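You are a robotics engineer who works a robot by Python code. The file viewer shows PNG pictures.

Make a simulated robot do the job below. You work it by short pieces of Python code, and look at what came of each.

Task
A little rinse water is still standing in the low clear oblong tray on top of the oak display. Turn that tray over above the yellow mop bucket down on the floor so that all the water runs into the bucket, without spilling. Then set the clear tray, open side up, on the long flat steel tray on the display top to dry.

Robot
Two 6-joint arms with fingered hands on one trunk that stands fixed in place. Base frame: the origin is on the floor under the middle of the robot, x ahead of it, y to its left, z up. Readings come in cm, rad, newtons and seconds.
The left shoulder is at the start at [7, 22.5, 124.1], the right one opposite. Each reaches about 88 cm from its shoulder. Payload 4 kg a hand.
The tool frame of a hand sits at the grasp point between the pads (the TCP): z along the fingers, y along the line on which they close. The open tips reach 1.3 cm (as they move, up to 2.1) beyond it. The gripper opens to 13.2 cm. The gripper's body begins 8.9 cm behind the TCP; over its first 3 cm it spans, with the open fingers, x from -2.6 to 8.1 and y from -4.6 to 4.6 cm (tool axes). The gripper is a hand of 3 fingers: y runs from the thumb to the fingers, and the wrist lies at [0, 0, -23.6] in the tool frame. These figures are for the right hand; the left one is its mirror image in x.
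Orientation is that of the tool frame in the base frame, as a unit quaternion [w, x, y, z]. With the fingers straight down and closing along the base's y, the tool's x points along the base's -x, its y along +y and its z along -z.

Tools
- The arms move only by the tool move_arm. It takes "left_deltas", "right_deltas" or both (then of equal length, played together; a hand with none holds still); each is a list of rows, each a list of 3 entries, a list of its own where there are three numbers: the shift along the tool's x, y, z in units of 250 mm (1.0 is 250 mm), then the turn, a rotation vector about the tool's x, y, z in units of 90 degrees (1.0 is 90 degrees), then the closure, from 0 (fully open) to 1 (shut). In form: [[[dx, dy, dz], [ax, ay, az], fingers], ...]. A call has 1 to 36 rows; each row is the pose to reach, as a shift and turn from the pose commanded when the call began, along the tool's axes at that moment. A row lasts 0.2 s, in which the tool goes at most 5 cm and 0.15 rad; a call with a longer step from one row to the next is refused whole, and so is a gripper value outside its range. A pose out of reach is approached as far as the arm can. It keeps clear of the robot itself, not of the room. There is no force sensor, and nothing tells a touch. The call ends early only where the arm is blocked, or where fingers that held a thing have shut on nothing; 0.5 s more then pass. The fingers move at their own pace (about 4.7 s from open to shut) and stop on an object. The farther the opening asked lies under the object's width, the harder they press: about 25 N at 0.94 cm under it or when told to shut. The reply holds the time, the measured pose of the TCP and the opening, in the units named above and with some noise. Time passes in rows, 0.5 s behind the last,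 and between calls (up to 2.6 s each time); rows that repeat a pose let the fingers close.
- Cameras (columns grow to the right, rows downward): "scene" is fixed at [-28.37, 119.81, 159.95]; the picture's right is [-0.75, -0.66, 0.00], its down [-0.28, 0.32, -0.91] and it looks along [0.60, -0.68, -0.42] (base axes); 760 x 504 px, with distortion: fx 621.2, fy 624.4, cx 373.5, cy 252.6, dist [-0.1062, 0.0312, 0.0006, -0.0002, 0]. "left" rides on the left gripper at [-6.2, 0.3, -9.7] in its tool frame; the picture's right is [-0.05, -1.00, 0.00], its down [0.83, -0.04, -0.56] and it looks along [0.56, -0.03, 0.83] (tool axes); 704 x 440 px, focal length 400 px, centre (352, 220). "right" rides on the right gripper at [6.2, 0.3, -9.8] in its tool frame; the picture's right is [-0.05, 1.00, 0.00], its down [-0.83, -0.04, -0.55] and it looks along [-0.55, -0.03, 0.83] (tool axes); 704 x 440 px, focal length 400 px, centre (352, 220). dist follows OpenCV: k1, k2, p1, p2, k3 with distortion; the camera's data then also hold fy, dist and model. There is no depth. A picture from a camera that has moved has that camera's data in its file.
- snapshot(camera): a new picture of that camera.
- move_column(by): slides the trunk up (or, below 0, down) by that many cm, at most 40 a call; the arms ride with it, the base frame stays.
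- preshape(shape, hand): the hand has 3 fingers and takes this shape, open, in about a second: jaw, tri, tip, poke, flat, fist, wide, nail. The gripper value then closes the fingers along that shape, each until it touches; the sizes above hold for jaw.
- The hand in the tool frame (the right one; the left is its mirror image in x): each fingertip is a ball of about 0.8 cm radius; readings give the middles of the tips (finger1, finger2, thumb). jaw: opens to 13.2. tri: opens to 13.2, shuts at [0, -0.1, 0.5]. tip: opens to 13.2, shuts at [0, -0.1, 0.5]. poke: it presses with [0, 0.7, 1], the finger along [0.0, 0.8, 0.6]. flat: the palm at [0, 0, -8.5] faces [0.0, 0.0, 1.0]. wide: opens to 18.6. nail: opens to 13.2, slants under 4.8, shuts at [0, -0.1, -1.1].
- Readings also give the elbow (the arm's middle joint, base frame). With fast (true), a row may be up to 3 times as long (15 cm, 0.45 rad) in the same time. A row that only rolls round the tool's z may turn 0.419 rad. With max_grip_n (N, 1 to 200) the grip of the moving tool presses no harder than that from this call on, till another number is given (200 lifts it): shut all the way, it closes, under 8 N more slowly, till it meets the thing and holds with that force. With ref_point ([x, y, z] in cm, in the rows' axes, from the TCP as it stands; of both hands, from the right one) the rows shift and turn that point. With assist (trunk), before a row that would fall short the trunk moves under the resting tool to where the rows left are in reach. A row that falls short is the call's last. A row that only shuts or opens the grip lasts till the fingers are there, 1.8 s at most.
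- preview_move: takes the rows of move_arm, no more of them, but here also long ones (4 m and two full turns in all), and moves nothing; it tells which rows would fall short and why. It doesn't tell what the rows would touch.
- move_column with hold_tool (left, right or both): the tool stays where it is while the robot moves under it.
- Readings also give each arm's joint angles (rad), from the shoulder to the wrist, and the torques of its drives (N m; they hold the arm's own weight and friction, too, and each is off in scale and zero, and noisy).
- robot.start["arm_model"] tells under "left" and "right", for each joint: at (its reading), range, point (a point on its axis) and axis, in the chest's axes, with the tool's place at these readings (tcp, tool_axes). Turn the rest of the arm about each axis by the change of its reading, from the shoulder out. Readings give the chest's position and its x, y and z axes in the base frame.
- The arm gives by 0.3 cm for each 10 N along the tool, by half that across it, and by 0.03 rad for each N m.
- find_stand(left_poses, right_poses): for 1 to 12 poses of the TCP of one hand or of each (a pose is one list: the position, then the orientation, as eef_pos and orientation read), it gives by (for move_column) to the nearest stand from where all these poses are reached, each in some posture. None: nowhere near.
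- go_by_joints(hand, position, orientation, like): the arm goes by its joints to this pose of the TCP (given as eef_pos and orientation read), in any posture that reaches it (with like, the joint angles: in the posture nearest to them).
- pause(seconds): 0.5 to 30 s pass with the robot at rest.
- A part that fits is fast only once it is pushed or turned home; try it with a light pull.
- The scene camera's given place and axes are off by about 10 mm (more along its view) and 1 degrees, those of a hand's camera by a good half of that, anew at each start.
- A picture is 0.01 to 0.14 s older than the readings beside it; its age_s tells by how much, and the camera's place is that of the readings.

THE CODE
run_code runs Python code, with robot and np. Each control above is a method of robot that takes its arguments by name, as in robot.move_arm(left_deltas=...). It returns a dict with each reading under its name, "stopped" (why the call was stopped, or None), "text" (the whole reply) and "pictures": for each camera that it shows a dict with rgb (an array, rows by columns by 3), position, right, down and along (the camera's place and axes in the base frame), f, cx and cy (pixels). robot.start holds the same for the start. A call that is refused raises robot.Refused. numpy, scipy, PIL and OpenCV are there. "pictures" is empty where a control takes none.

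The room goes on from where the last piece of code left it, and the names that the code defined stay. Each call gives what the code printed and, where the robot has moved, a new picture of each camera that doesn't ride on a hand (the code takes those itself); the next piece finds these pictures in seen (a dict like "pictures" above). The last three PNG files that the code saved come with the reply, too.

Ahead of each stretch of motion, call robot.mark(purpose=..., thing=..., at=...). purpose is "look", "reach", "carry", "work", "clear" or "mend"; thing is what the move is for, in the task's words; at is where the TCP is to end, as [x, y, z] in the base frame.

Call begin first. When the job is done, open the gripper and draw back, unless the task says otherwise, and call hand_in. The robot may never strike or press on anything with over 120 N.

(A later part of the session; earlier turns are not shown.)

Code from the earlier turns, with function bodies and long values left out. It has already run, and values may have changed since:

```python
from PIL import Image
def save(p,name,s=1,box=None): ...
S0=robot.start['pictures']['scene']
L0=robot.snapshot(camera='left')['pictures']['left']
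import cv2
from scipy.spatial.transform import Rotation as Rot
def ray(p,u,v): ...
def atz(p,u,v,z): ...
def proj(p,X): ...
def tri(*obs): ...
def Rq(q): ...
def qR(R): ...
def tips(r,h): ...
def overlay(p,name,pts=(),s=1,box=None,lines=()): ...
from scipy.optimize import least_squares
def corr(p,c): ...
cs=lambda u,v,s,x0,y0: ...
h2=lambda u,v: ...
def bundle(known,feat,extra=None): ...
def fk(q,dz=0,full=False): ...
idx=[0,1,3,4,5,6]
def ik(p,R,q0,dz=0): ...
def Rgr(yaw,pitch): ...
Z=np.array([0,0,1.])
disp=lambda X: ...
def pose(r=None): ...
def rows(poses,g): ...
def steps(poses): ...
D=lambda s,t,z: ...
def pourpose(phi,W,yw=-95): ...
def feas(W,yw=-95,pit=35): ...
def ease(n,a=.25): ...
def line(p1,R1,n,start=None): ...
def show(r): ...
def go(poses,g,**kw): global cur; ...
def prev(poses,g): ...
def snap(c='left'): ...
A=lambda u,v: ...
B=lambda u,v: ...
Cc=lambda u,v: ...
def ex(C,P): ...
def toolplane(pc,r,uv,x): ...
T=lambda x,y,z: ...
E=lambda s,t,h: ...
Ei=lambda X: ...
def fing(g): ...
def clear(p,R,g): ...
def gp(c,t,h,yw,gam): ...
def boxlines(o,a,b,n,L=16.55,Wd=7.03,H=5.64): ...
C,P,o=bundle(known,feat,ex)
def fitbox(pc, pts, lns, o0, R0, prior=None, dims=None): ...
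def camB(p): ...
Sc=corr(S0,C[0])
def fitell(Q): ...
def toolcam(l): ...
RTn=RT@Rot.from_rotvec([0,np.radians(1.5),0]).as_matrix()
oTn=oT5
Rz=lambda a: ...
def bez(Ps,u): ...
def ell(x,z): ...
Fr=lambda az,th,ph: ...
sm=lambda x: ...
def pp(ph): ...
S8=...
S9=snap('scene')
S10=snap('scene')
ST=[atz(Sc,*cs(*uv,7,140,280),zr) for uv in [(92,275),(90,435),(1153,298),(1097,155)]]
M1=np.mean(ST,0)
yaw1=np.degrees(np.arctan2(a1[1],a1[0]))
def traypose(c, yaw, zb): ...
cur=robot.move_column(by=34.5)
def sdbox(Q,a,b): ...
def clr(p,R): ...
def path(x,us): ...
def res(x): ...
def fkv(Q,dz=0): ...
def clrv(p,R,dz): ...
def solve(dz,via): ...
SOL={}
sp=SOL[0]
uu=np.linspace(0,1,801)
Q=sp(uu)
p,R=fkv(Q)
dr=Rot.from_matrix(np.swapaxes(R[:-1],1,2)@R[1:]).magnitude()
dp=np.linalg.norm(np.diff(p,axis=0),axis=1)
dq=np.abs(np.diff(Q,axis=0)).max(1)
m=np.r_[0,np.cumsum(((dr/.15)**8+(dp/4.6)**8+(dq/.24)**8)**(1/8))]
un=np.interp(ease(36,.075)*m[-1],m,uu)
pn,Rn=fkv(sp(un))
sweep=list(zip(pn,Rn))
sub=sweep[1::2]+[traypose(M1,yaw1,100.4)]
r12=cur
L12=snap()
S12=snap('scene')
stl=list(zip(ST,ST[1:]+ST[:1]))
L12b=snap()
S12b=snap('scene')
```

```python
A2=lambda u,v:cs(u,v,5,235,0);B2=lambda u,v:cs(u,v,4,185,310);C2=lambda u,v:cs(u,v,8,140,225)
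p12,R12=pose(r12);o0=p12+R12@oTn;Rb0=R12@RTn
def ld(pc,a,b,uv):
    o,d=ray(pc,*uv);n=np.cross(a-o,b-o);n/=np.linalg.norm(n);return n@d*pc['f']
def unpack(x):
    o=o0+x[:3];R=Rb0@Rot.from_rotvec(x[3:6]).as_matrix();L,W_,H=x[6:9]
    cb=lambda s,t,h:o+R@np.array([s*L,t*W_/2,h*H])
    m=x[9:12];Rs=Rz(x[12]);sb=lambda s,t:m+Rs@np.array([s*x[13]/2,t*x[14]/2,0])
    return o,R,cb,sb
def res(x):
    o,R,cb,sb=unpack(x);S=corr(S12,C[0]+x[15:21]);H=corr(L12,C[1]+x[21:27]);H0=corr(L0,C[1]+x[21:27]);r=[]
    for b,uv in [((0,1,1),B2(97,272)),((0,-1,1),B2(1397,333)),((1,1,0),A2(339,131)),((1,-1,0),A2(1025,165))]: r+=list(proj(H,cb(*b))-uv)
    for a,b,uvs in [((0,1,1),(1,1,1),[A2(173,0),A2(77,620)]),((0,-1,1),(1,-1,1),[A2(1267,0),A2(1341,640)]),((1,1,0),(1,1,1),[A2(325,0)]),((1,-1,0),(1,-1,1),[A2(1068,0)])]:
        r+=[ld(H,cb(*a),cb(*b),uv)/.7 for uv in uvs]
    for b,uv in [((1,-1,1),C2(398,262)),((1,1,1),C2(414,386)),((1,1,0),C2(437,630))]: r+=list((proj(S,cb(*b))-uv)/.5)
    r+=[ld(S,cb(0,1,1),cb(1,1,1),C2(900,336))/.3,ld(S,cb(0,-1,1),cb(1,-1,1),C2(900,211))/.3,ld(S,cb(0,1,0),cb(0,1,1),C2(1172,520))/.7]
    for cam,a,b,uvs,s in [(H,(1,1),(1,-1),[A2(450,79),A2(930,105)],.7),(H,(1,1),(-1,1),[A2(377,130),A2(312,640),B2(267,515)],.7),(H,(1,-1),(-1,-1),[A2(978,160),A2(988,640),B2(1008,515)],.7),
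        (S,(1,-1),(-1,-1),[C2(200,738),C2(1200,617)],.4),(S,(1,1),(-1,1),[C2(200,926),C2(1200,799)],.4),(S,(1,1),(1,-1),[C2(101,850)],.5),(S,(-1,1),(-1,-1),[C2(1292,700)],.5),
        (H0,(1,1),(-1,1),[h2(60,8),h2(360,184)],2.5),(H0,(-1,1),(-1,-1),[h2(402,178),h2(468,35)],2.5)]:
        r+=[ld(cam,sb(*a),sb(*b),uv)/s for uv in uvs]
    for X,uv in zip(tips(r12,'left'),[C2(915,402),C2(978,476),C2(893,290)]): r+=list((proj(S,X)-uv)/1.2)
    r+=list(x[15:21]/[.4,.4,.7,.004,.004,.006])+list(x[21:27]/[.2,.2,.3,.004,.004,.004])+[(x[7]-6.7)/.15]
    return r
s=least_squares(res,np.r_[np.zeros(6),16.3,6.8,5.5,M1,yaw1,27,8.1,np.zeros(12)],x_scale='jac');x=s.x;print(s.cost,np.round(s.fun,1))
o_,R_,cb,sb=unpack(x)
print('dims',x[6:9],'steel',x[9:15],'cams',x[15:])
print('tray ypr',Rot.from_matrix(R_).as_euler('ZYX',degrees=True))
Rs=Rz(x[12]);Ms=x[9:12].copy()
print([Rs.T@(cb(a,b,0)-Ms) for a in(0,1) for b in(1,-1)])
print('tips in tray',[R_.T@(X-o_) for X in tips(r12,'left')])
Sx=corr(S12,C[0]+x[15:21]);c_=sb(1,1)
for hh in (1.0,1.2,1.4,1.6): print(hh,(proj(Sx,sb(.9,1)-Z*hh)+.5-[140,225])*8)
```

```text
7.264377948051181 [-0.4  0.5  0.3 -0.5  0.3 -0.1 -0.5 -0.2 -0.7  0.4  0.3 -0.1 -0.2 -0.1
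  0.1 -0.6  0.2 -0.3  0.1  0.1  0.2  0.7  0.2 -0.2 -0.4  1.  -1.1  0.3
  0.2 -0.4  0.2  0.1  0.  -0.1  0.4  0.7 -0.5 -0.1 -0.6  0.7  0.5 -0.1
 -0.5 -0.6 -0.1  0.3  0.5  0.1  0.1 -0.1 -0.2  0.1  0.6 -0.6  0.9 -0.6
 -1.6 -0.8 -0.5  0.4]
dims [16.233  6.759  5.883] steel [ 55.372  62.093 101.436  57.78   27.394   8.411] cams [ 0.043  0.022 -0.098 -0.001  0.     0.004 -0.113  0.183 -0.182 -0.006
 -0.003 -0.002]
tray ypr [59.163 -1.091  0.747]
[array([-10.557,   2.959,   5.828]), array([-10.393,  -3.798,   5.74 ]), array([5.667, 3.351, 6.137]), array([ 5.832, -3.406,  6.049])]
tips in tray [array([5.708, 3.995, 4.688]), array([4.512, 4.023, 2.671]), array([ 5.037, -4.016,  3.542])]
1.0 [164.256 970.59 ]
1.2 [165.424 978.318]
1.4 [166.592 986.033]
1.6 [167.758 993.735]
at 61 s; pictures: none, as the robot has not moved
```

```python
oTp=R12.T@(o_-p12);RTp=R12.T@R_;TL_,TW_,TH_=x[6:9];xfit=x.copy()
def tp2(zb,ds=0,dt=0,dy=0):
    Rt=Rs@Rz(dy);R=Rt@RTp.T;o=np.array([Ms[0],Ms[1],zb])+Rs[:,0]*ds+Rs[:,1]*dt-Rt[:,0]*TL_/2
    return o-R@oTp,R
pe,Re=tp2(102.0,-.3)
robot.mark(purpose='carry',thing='clear oblong tray',at=tp2(100.3,-.3)[0].tolist())
go(line(pe,Re,6),1)
r13=cur;L13=snap();S13=snap('scene');p,R=pose()
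stl=[(sb(*a),sb(*b)) for a,b in [((1,1),(1,-1)),((1,-1),(-1,-1)),((-1,-1),(-1,1)),((-1,1),(1,1))]]
bl=boxlines(p+R@oTp,*(R@RTp).T,TL_,TW_,TH_)
overlay(corr(L13,C[1]+xfit[21:27]),'l.png',[],2,None,stl+bl)
save(S13,'a.png',8,(140,225,320,360))
```

```text
steps (np.float64(1.1682465003126297), 0.006818604044130599)
stopped None t 63.0
left_eef_pos [53.28, 58.9, 105.75]
left_orientation [0.404, -0.428, 0.774, 0.233]
left_finger_gap 6.34
left_fingertips [[-1.2, 3.84, 0.41], [1.14, 3.85, 0.56], [0.07, -4.18, 0.4]]
left_joint angles [2.77, 1.168, 0.0, 2.009, 0.7, 1.229, 0.393]
left_joint torques [9.64, -10.58, -0.12, -2.42, -0.86, 0.39, -0.06]
chest position [2.37, -0.02, 124.08]
err [ 0.013 -0.149 -0.129] [0.    0.002 0.003]
at 63 s; pictures: scene, l.png, a.png
```

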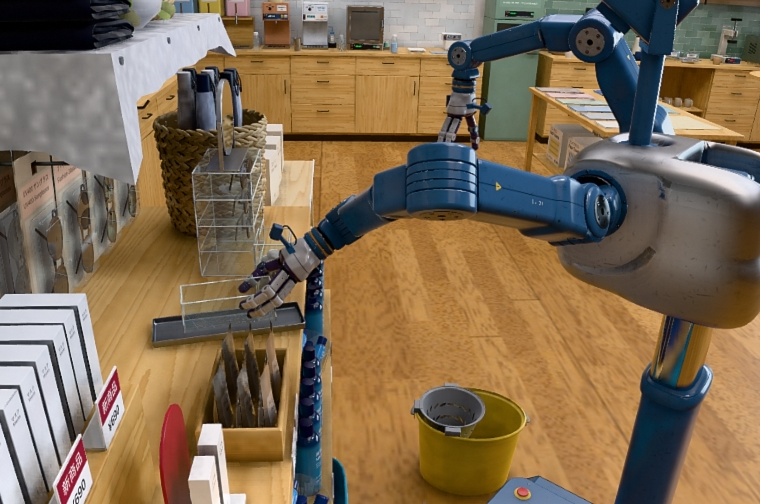

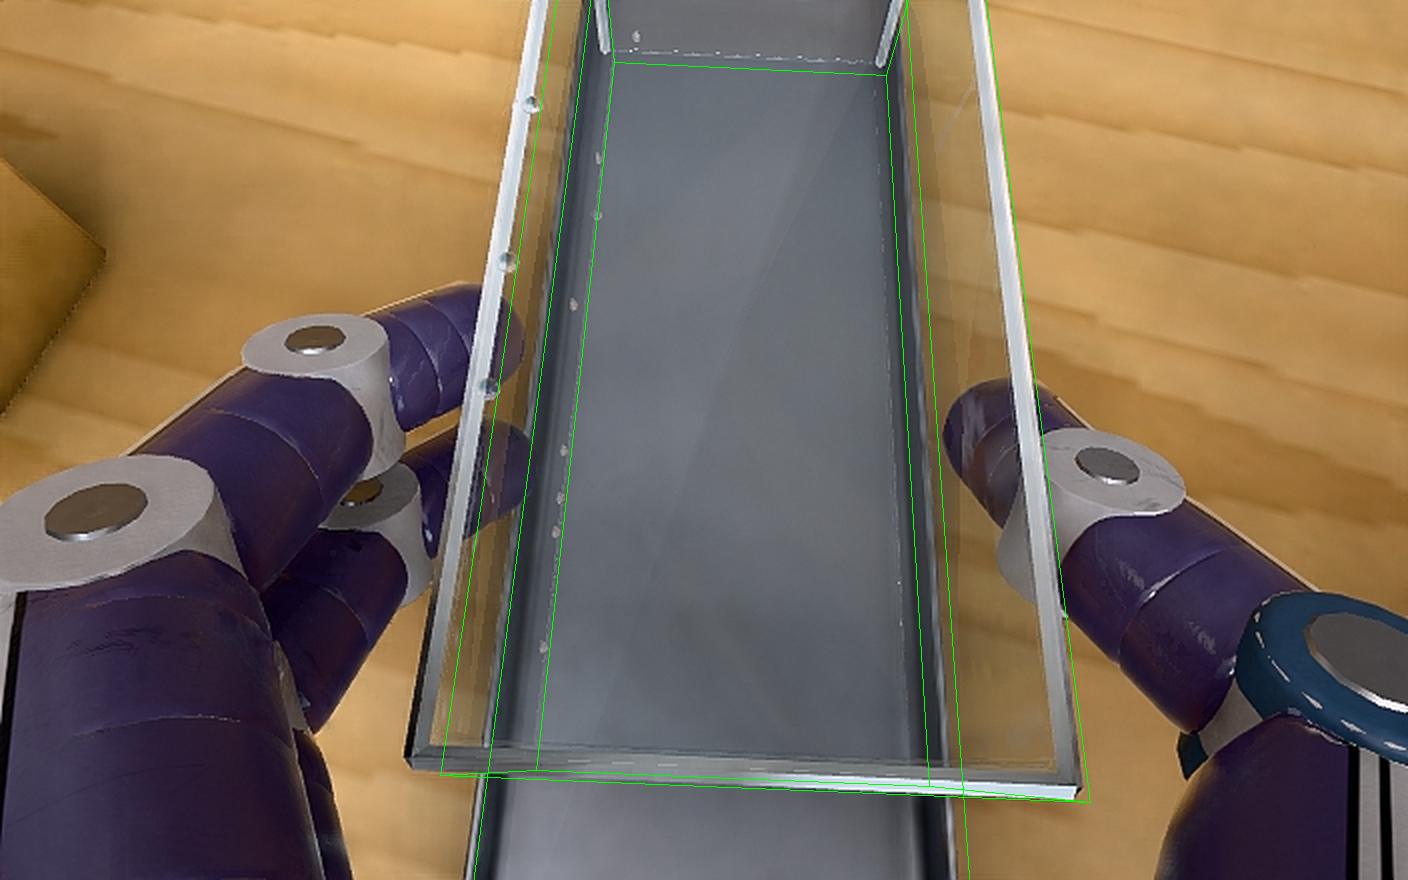

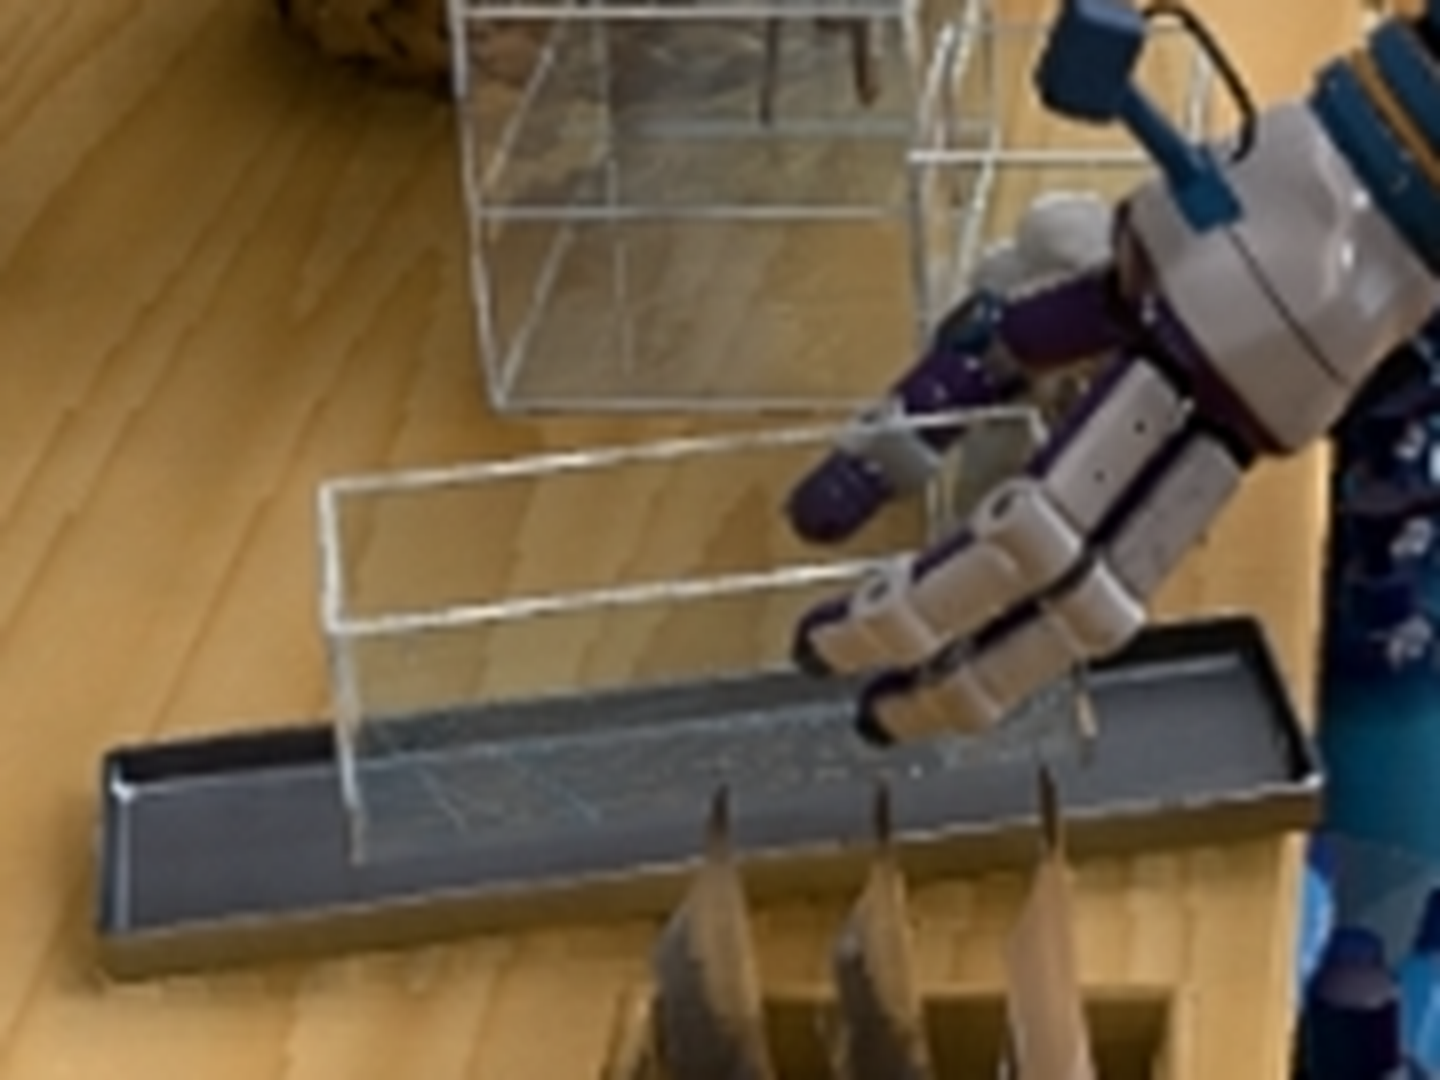

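```python
p,R=pose()
go(line(p-Z*1.65+Rs[:,1]*.03,R,5),1)
r14=cur;L14=snap();S14=snap('scene')
save(L14,'l.png',2);save(S14,'a.png',8,(140,225,320,360))
p,R=pose();print([Rs.T@(p+R@(oTp+RTp@np.array([a*TL_,b*TW_/2,0]))-Ms) for a in(0,1) for b in(1,-1)])
```

```text
steps (np.float64(0.4033369901957482), 0.0)
stopped None t 64.5
left_eef_pos [53.25, 58.98, 104.31]
left_orientation [0.405, -0.428, 0.774, 0.234]
left_finger_gap 6.34
left_fingertips [[-1.2, 3.84, 0.41], [1.14, 3.85, 0.56], [0.07, -4.18, 0.4]]
left_joint angles [2.705, 1.14, 0.0, 2.0, 0.675, 1.203, 0.457]
left_joint torques [8.78, -9.41, -0.08, -1.77, -0.4, 0.29, -0.03]
chest position [2.27, -0.0, 123.86]
err [-0.005  0.064  0.21 ] [ 0.002 -0.001  0.   ]
[array([-8.489,  3.352, -1.004]), array([-8.466, -3.407, -1.022]), array([ 7.744,  3.406, -0.979]), array([ 7.766, -3.354, -0.998])]
at 64 s; pictures: scene, l.png, a.png
```

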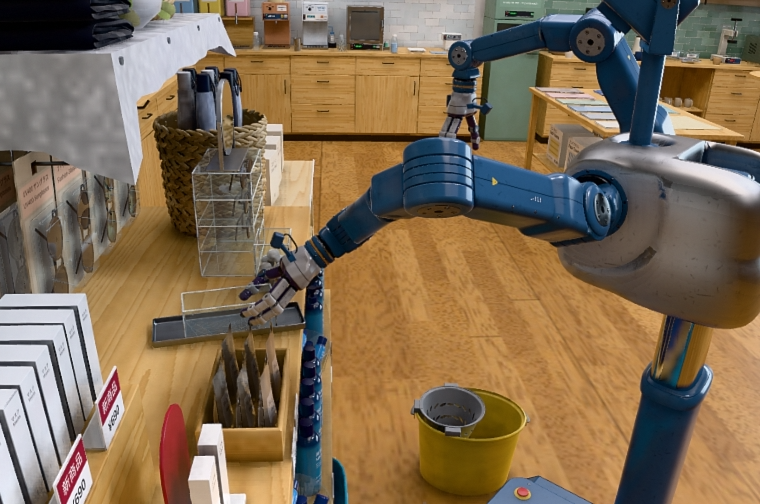

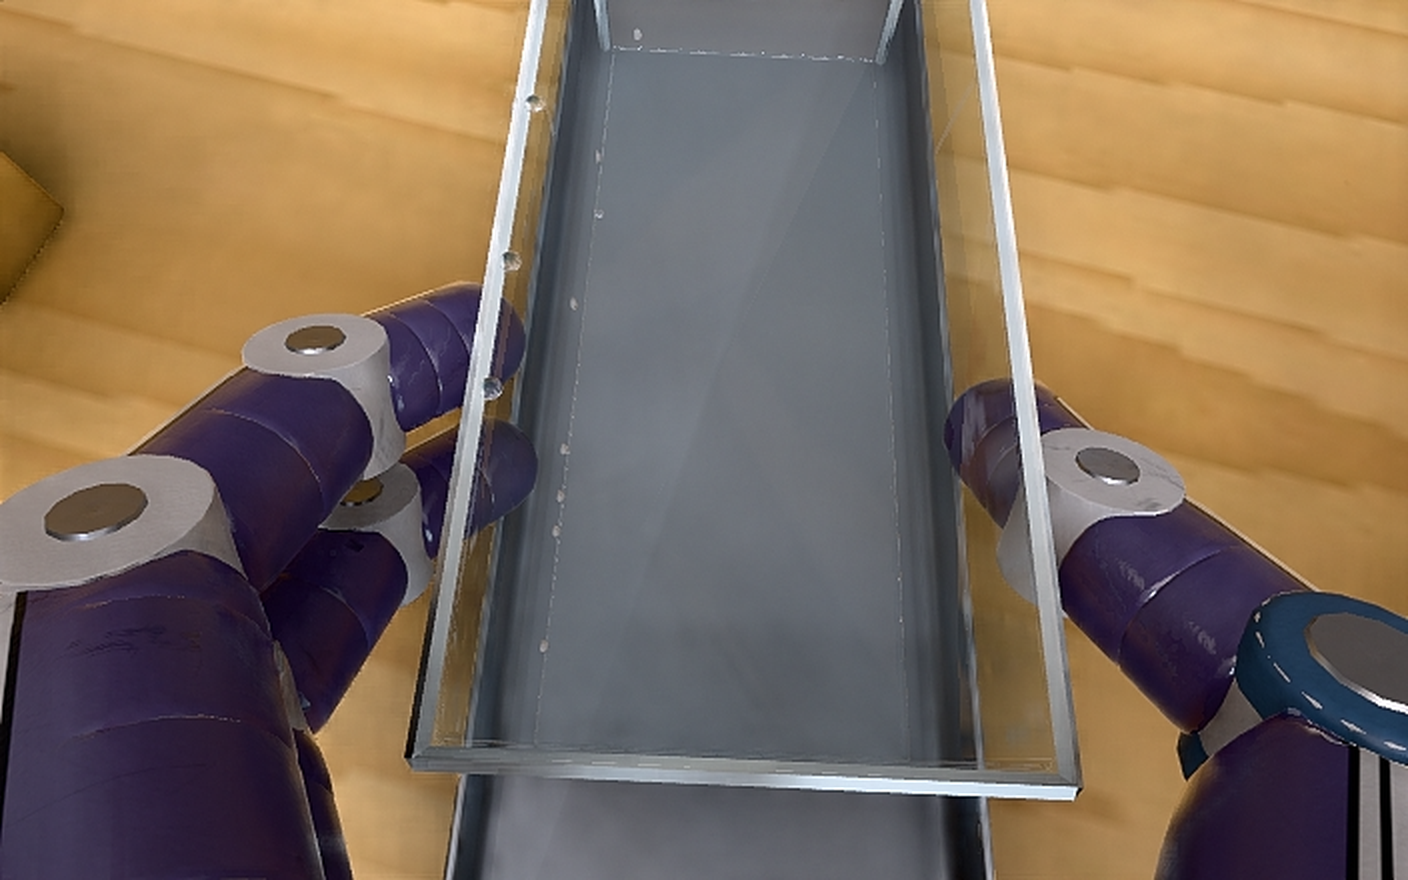

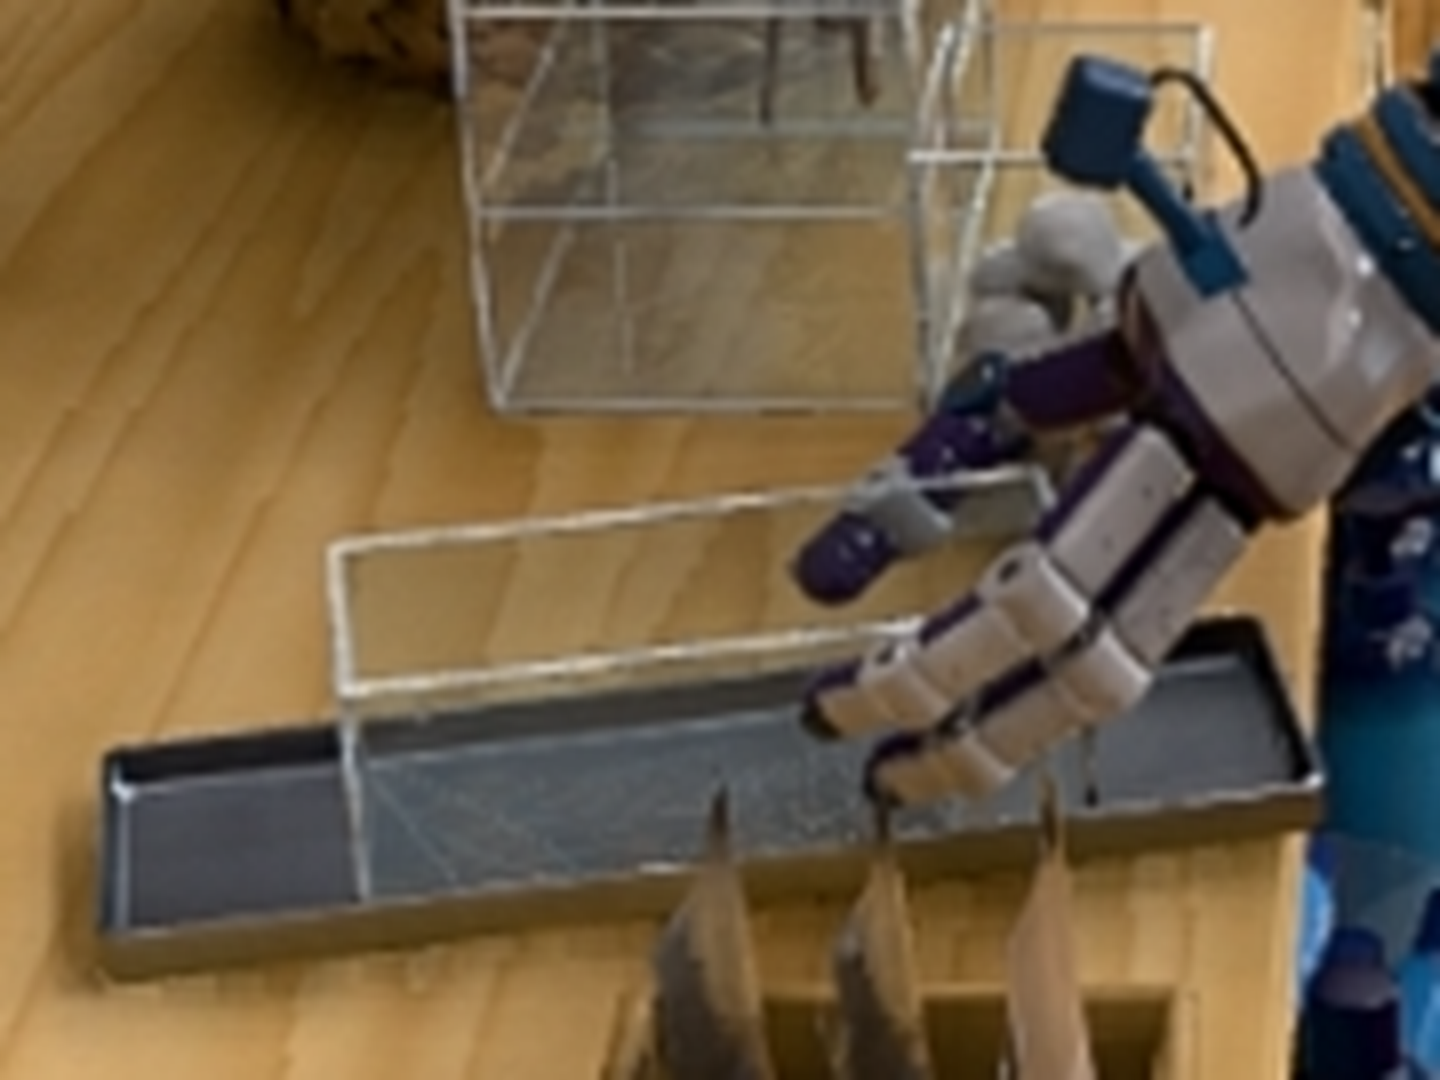

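```python
p,R=pose();Wn=p-23.6*R[:,2]
ret=[(p,R)]
for u in ease(10):
    Ru=R@Rot.from_rotvec([0,-np.radians(22)*u**1.5,0]).as_matrix()
    Wu=bez([Wn,Wn+Z*6-Rs[:,0]*1.5,Wn+Z*3.5-Rs[:,0]*9],u);ret.append((Wu+23.6*Ru[:,2],Ru))
q=np.array(cur['left_joint angles'])
for a,b in ret:
    q,e=ik(a,b,q,-.2);print(a.round(1),q.round(2),round(e,2))
pv=robot.preview_move(left_deltas=rows(ret,.27))['text'];print(pv)
if pv.startswith('every') and ret[-1][0][2]>112:
    robot.mark(purpose='clear',thing='clear oblong tray',at=ret[-1][0].tolist())
    rw=rows(ret,[.27]*6+[.22,.17,.12,.06,0]);rw[0]=[[0,0,0],[0,0,0],.27]
    cur=robot.move_arm(left_deltas=rw);show(cur)
    L15=snap();S15=snap('scene');save(L15,'l.png',2);save(S15,'a.png',6,(130,180,350,370))
```

```text
[ 53.2  59.  104.3] [2.71 1.13 0.   2.   0.69 1.2  0.46] 0.0
[ 53.2  58.9 104.8] [2.73 1.14 0.   2.01 0.69 1.21 0.44] 0.0
[ 53.1  58.8 106.1] [2.77 1.16 0.   2.03 0.68 1.25 0.41] 0.0
[ 53.   58.5 107.8] [2.82 1.18 0.   2.05 0.67 1.3  0.38] 0.0
[ 52.8  58.2 109.4] [2.86 1.2  0.   2.08 0.64 1.35 0.37] 0.0
[ 52.5  57.8 111. ] [2.89 1.22 0.   2.12 0.6  1.4  0.36] 0.0
[ 52.2  57.2 112.4] [2.91 1.22 0.   2.16 0.55 1.46 0.37] 0.0
[ 51.7  56.5 113.7] [2.92 1.22 0.   2.2  0.5  1.52 0.39] 0.0
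[ 51.2  55.6 114.9] [2.91 1.2  0.   2.25 0.46 1.58 0.43] 0.0
[ 50.7  54.7 115.8] [2.89 1.16 0.   2.29 0.42 1.63 0.49] 0.0
[ 50.4  54.3 116.1] [2.88 1.14 0.   2.3  0.41 1.65 0.51] 0.0
every row is in reach
left fingertips at the last pose, as now bent (base frame): [[47.2, 57.0, 117.0], [47.0, 56.7, 114.6], [54.0, 52.5, 115.7]]
stopped None t 68.7
left_eef_pos [50.22, 54.34, 115.82]
left_orientation [0.543, -0.38, 0.682, 0.31]
left_finger_gap 13.15
left_fingertips [[-1.23, 7.41, 0.48], [1.18, 7.42, 0.47], [-0.02, -7.57, 0.41]]
left_joint angles [2.88, 1.161, 0.0, 2.306, 0.412, 1.66, 0.51]
left_joint torques [8.25, -9.3, -0.03, -1.82, -0.81, 0.47, -0.08]
chest position [2.3, 0.04, 123.86]
at 69 s; pictures: scene, l.png, a.png
```

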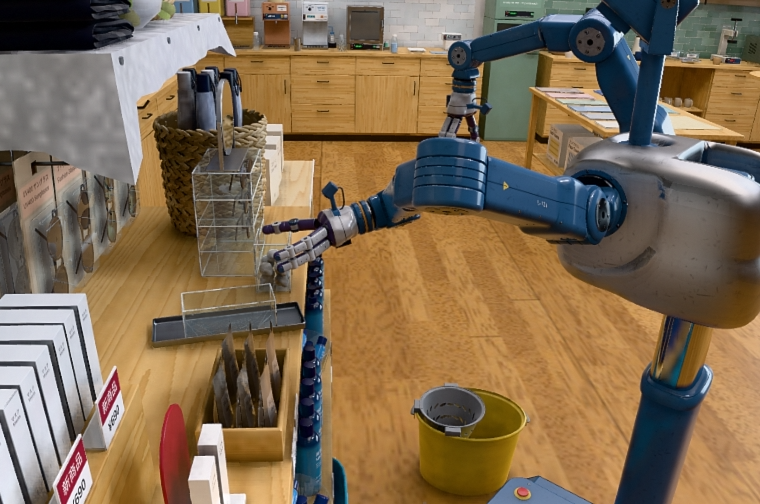

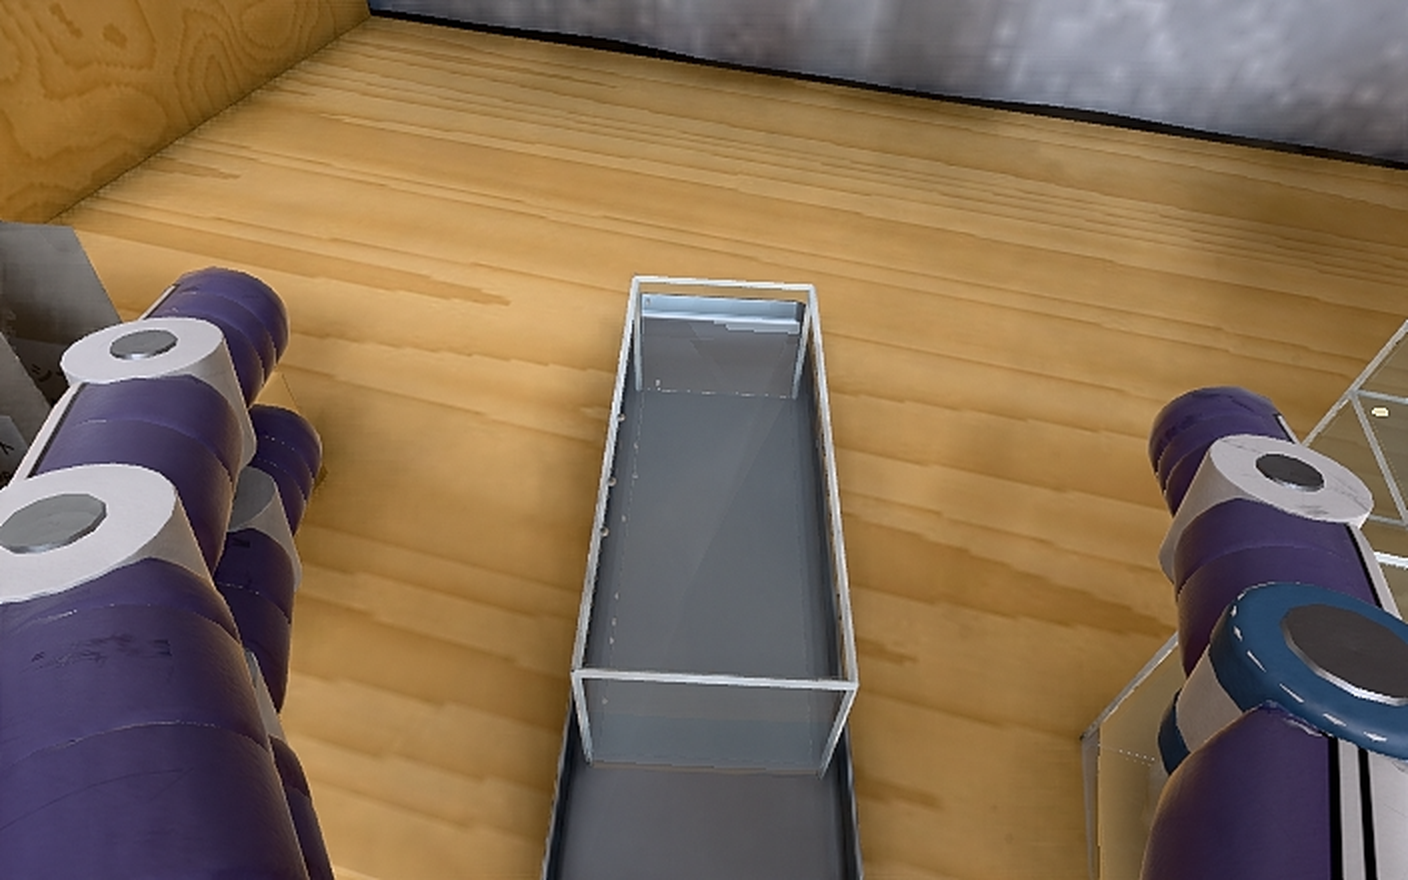

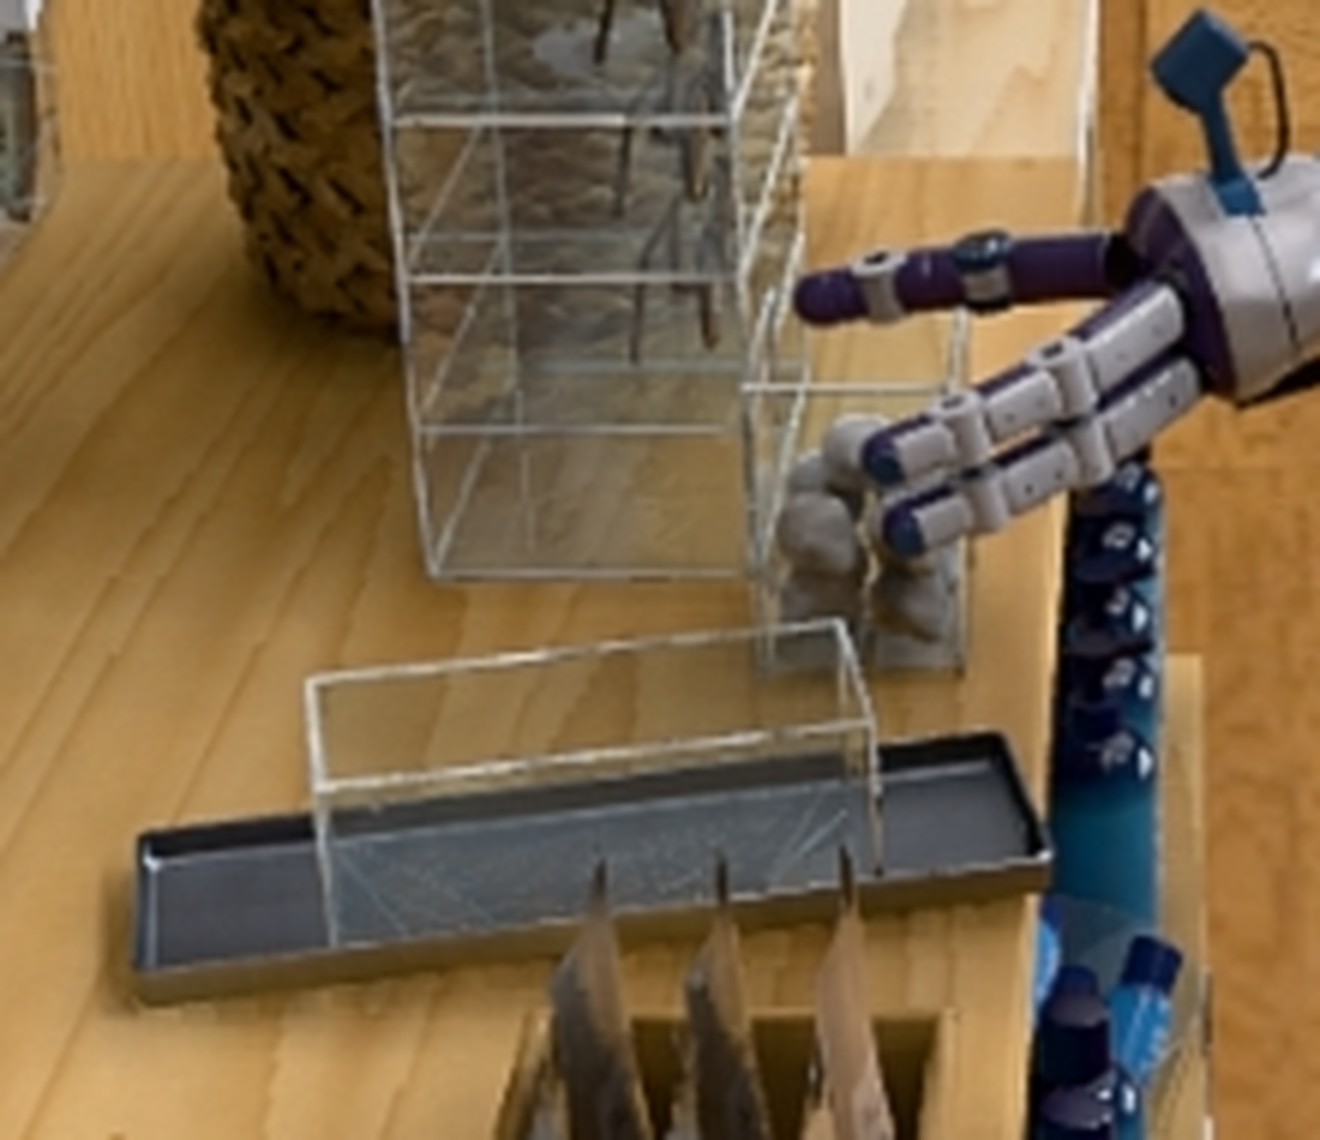

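```python
Sf=snap('scene');a=cv2.GaussianBlur(np.asarray(S0['rgb']).astype(np.float32),(3,3),0);b=cv2.GaussianBlur(np.asarray(Sf['rgb']).astype(np.float32),(3,3),0)
b*=np.median(a[300:]/(b[300:]+1e-3))
Image.fromarray(np.clip(np.abs(a-b)*6,0,255).astype(np.uint8)).resize((1520,1008)).save('d.png')
save(Sf,'a.png',6,(340,340,600,504));save(snap('right'),'r.png',2)
```

```text
at 69 s; pictures: d.png, a.png, r.png
```

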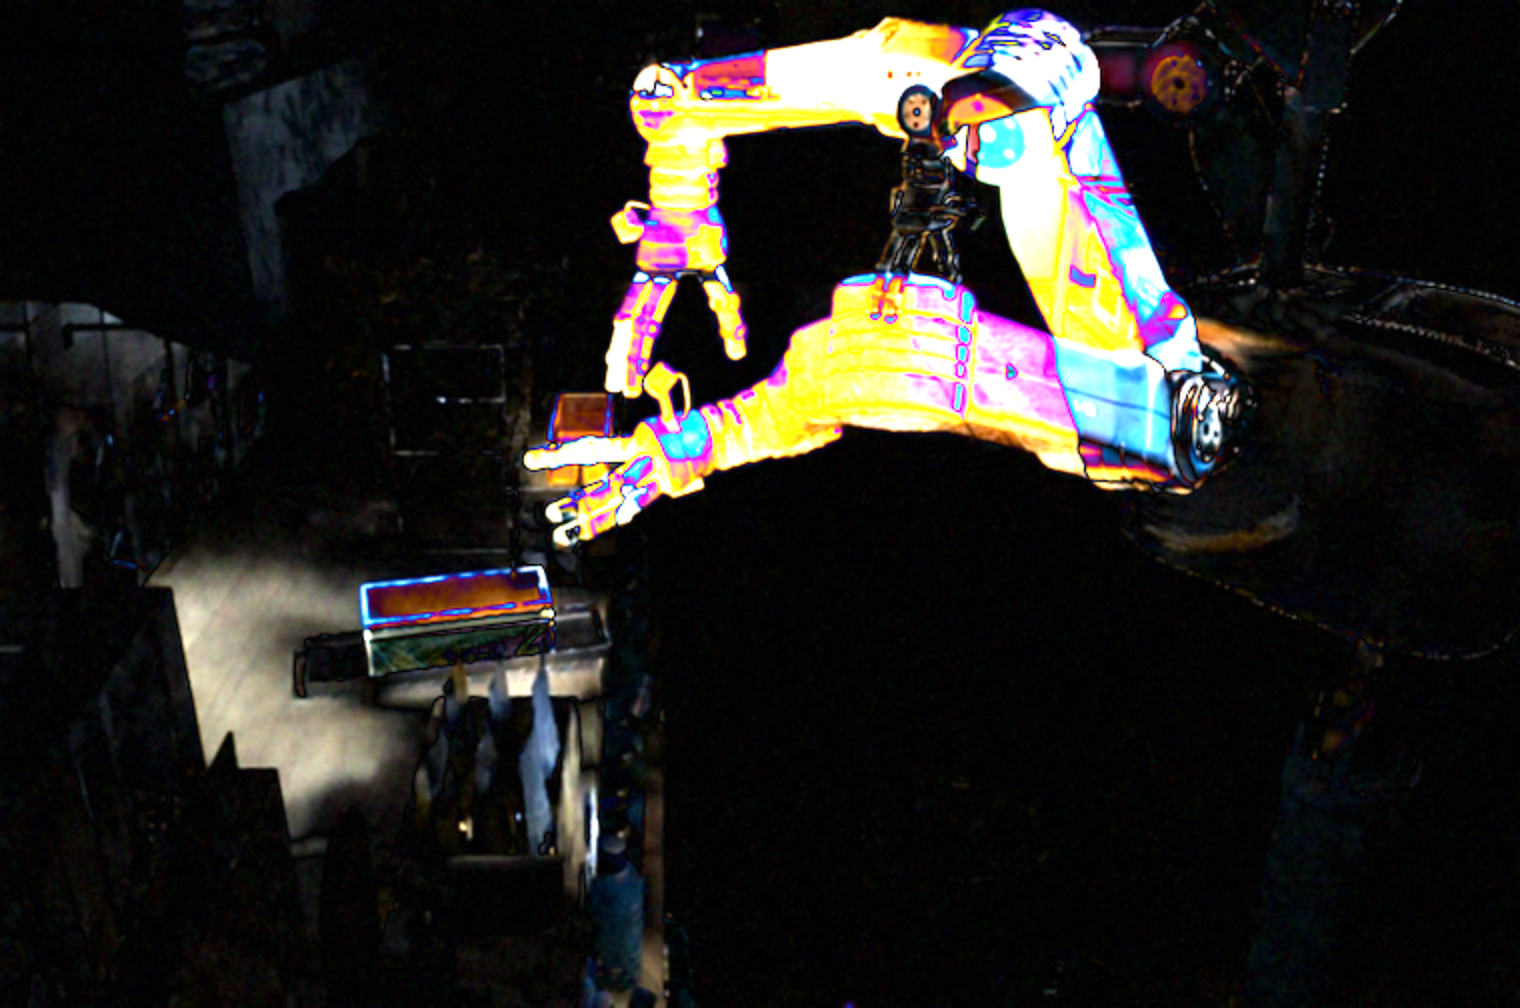

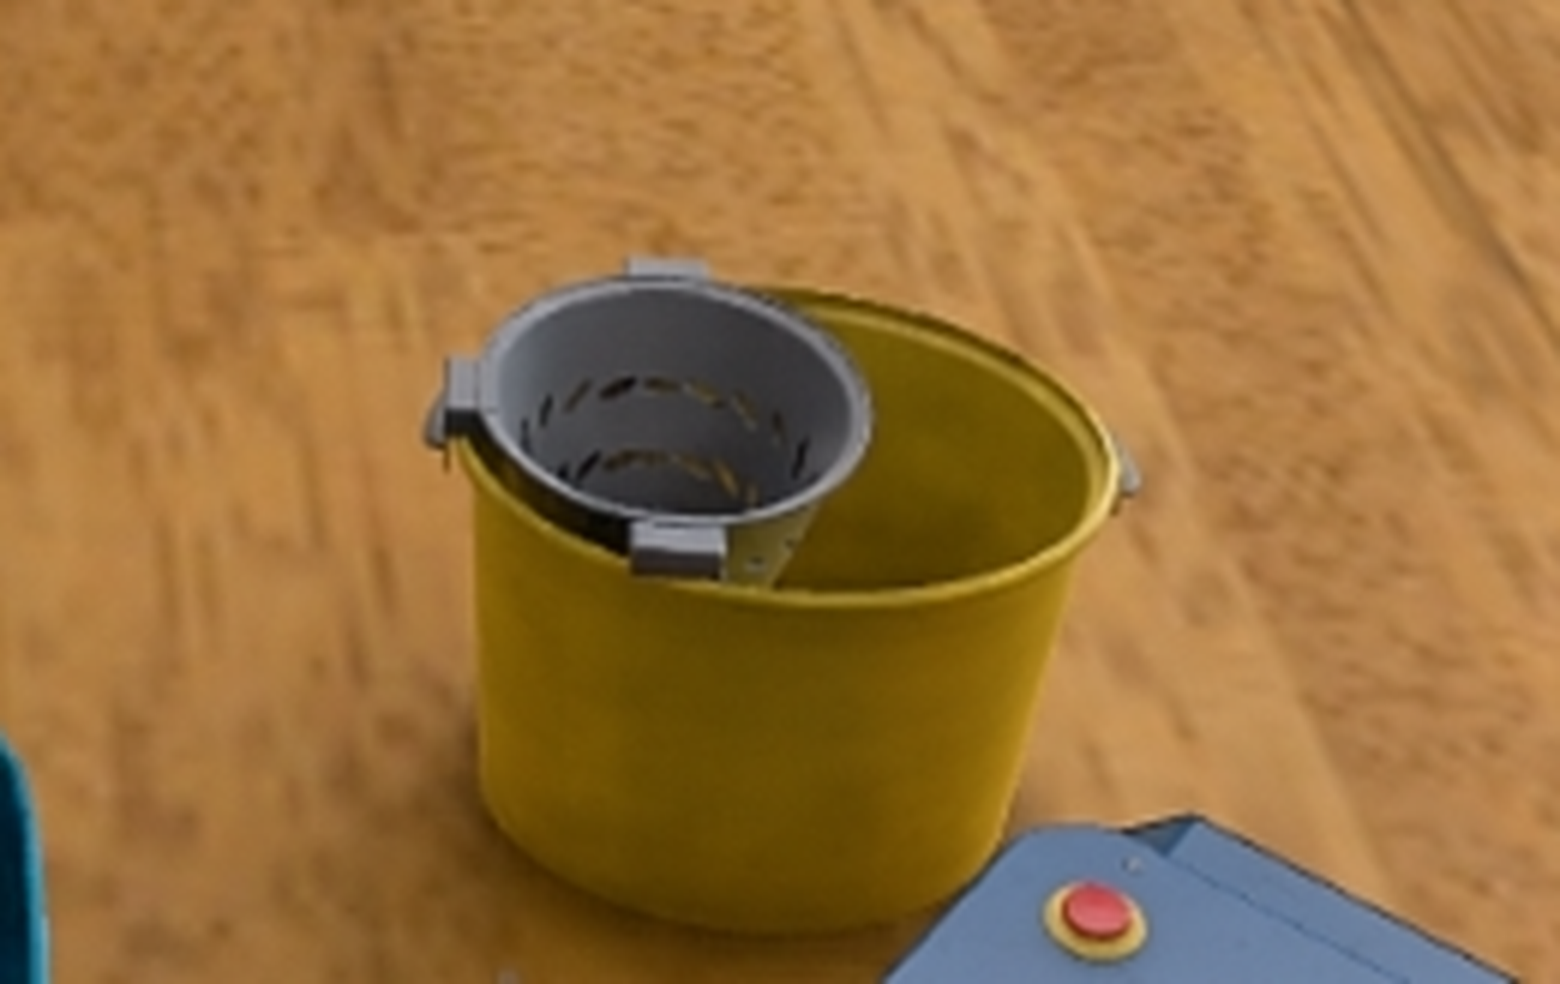

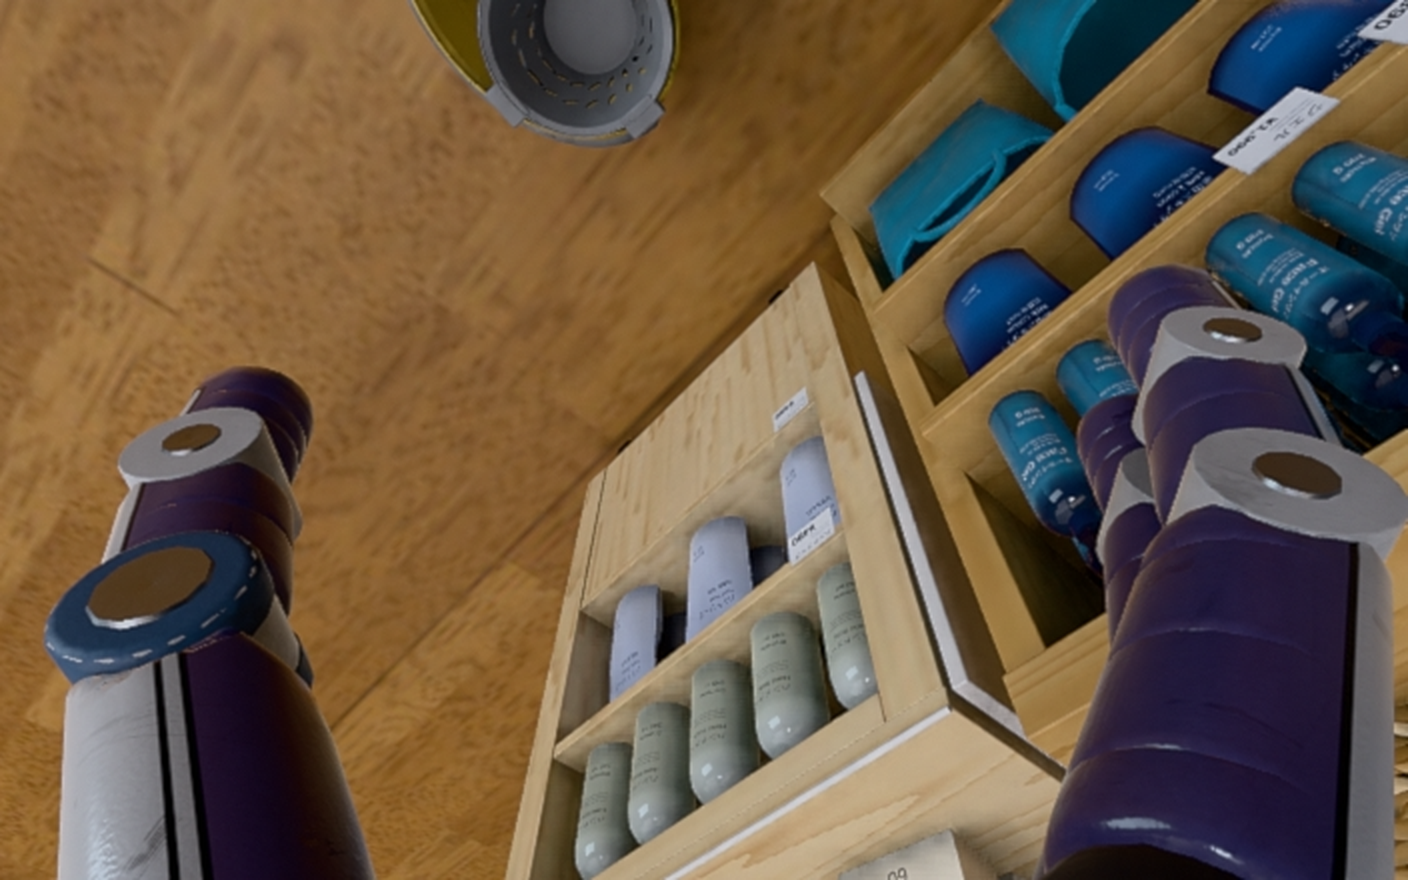

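```python
a=np.hstack([np.asarray(x['rgb'])[484:504,415:435] for x in (S0,S8,S9,S10,S12,Sf)])
Image.fromarray(a.astype(np.uint8)).resize((1440,240),Image.LANCZOS).save('a.png')
print(atz(Sc,423,502.5,0),atz(Sc,426,502.5,0))
```

```text
[56.13  -8.758  0.   ] [55.376 -9.436  0.   ]
at 69 s; pictures: a.png
```

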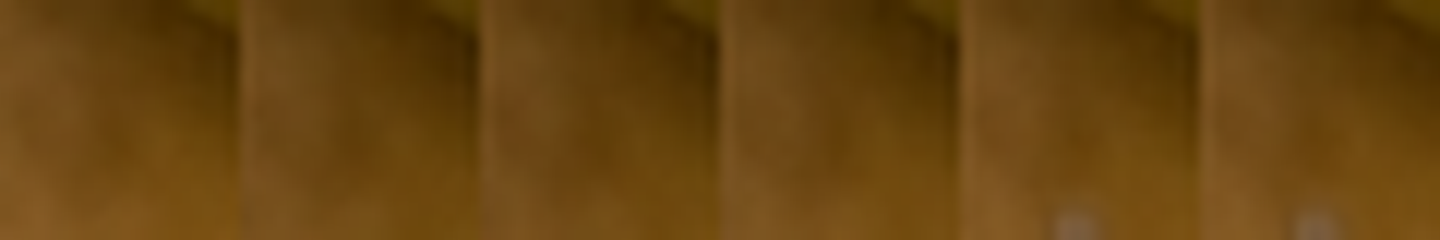

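Request:
hand_in()

```text
Handed in.
```

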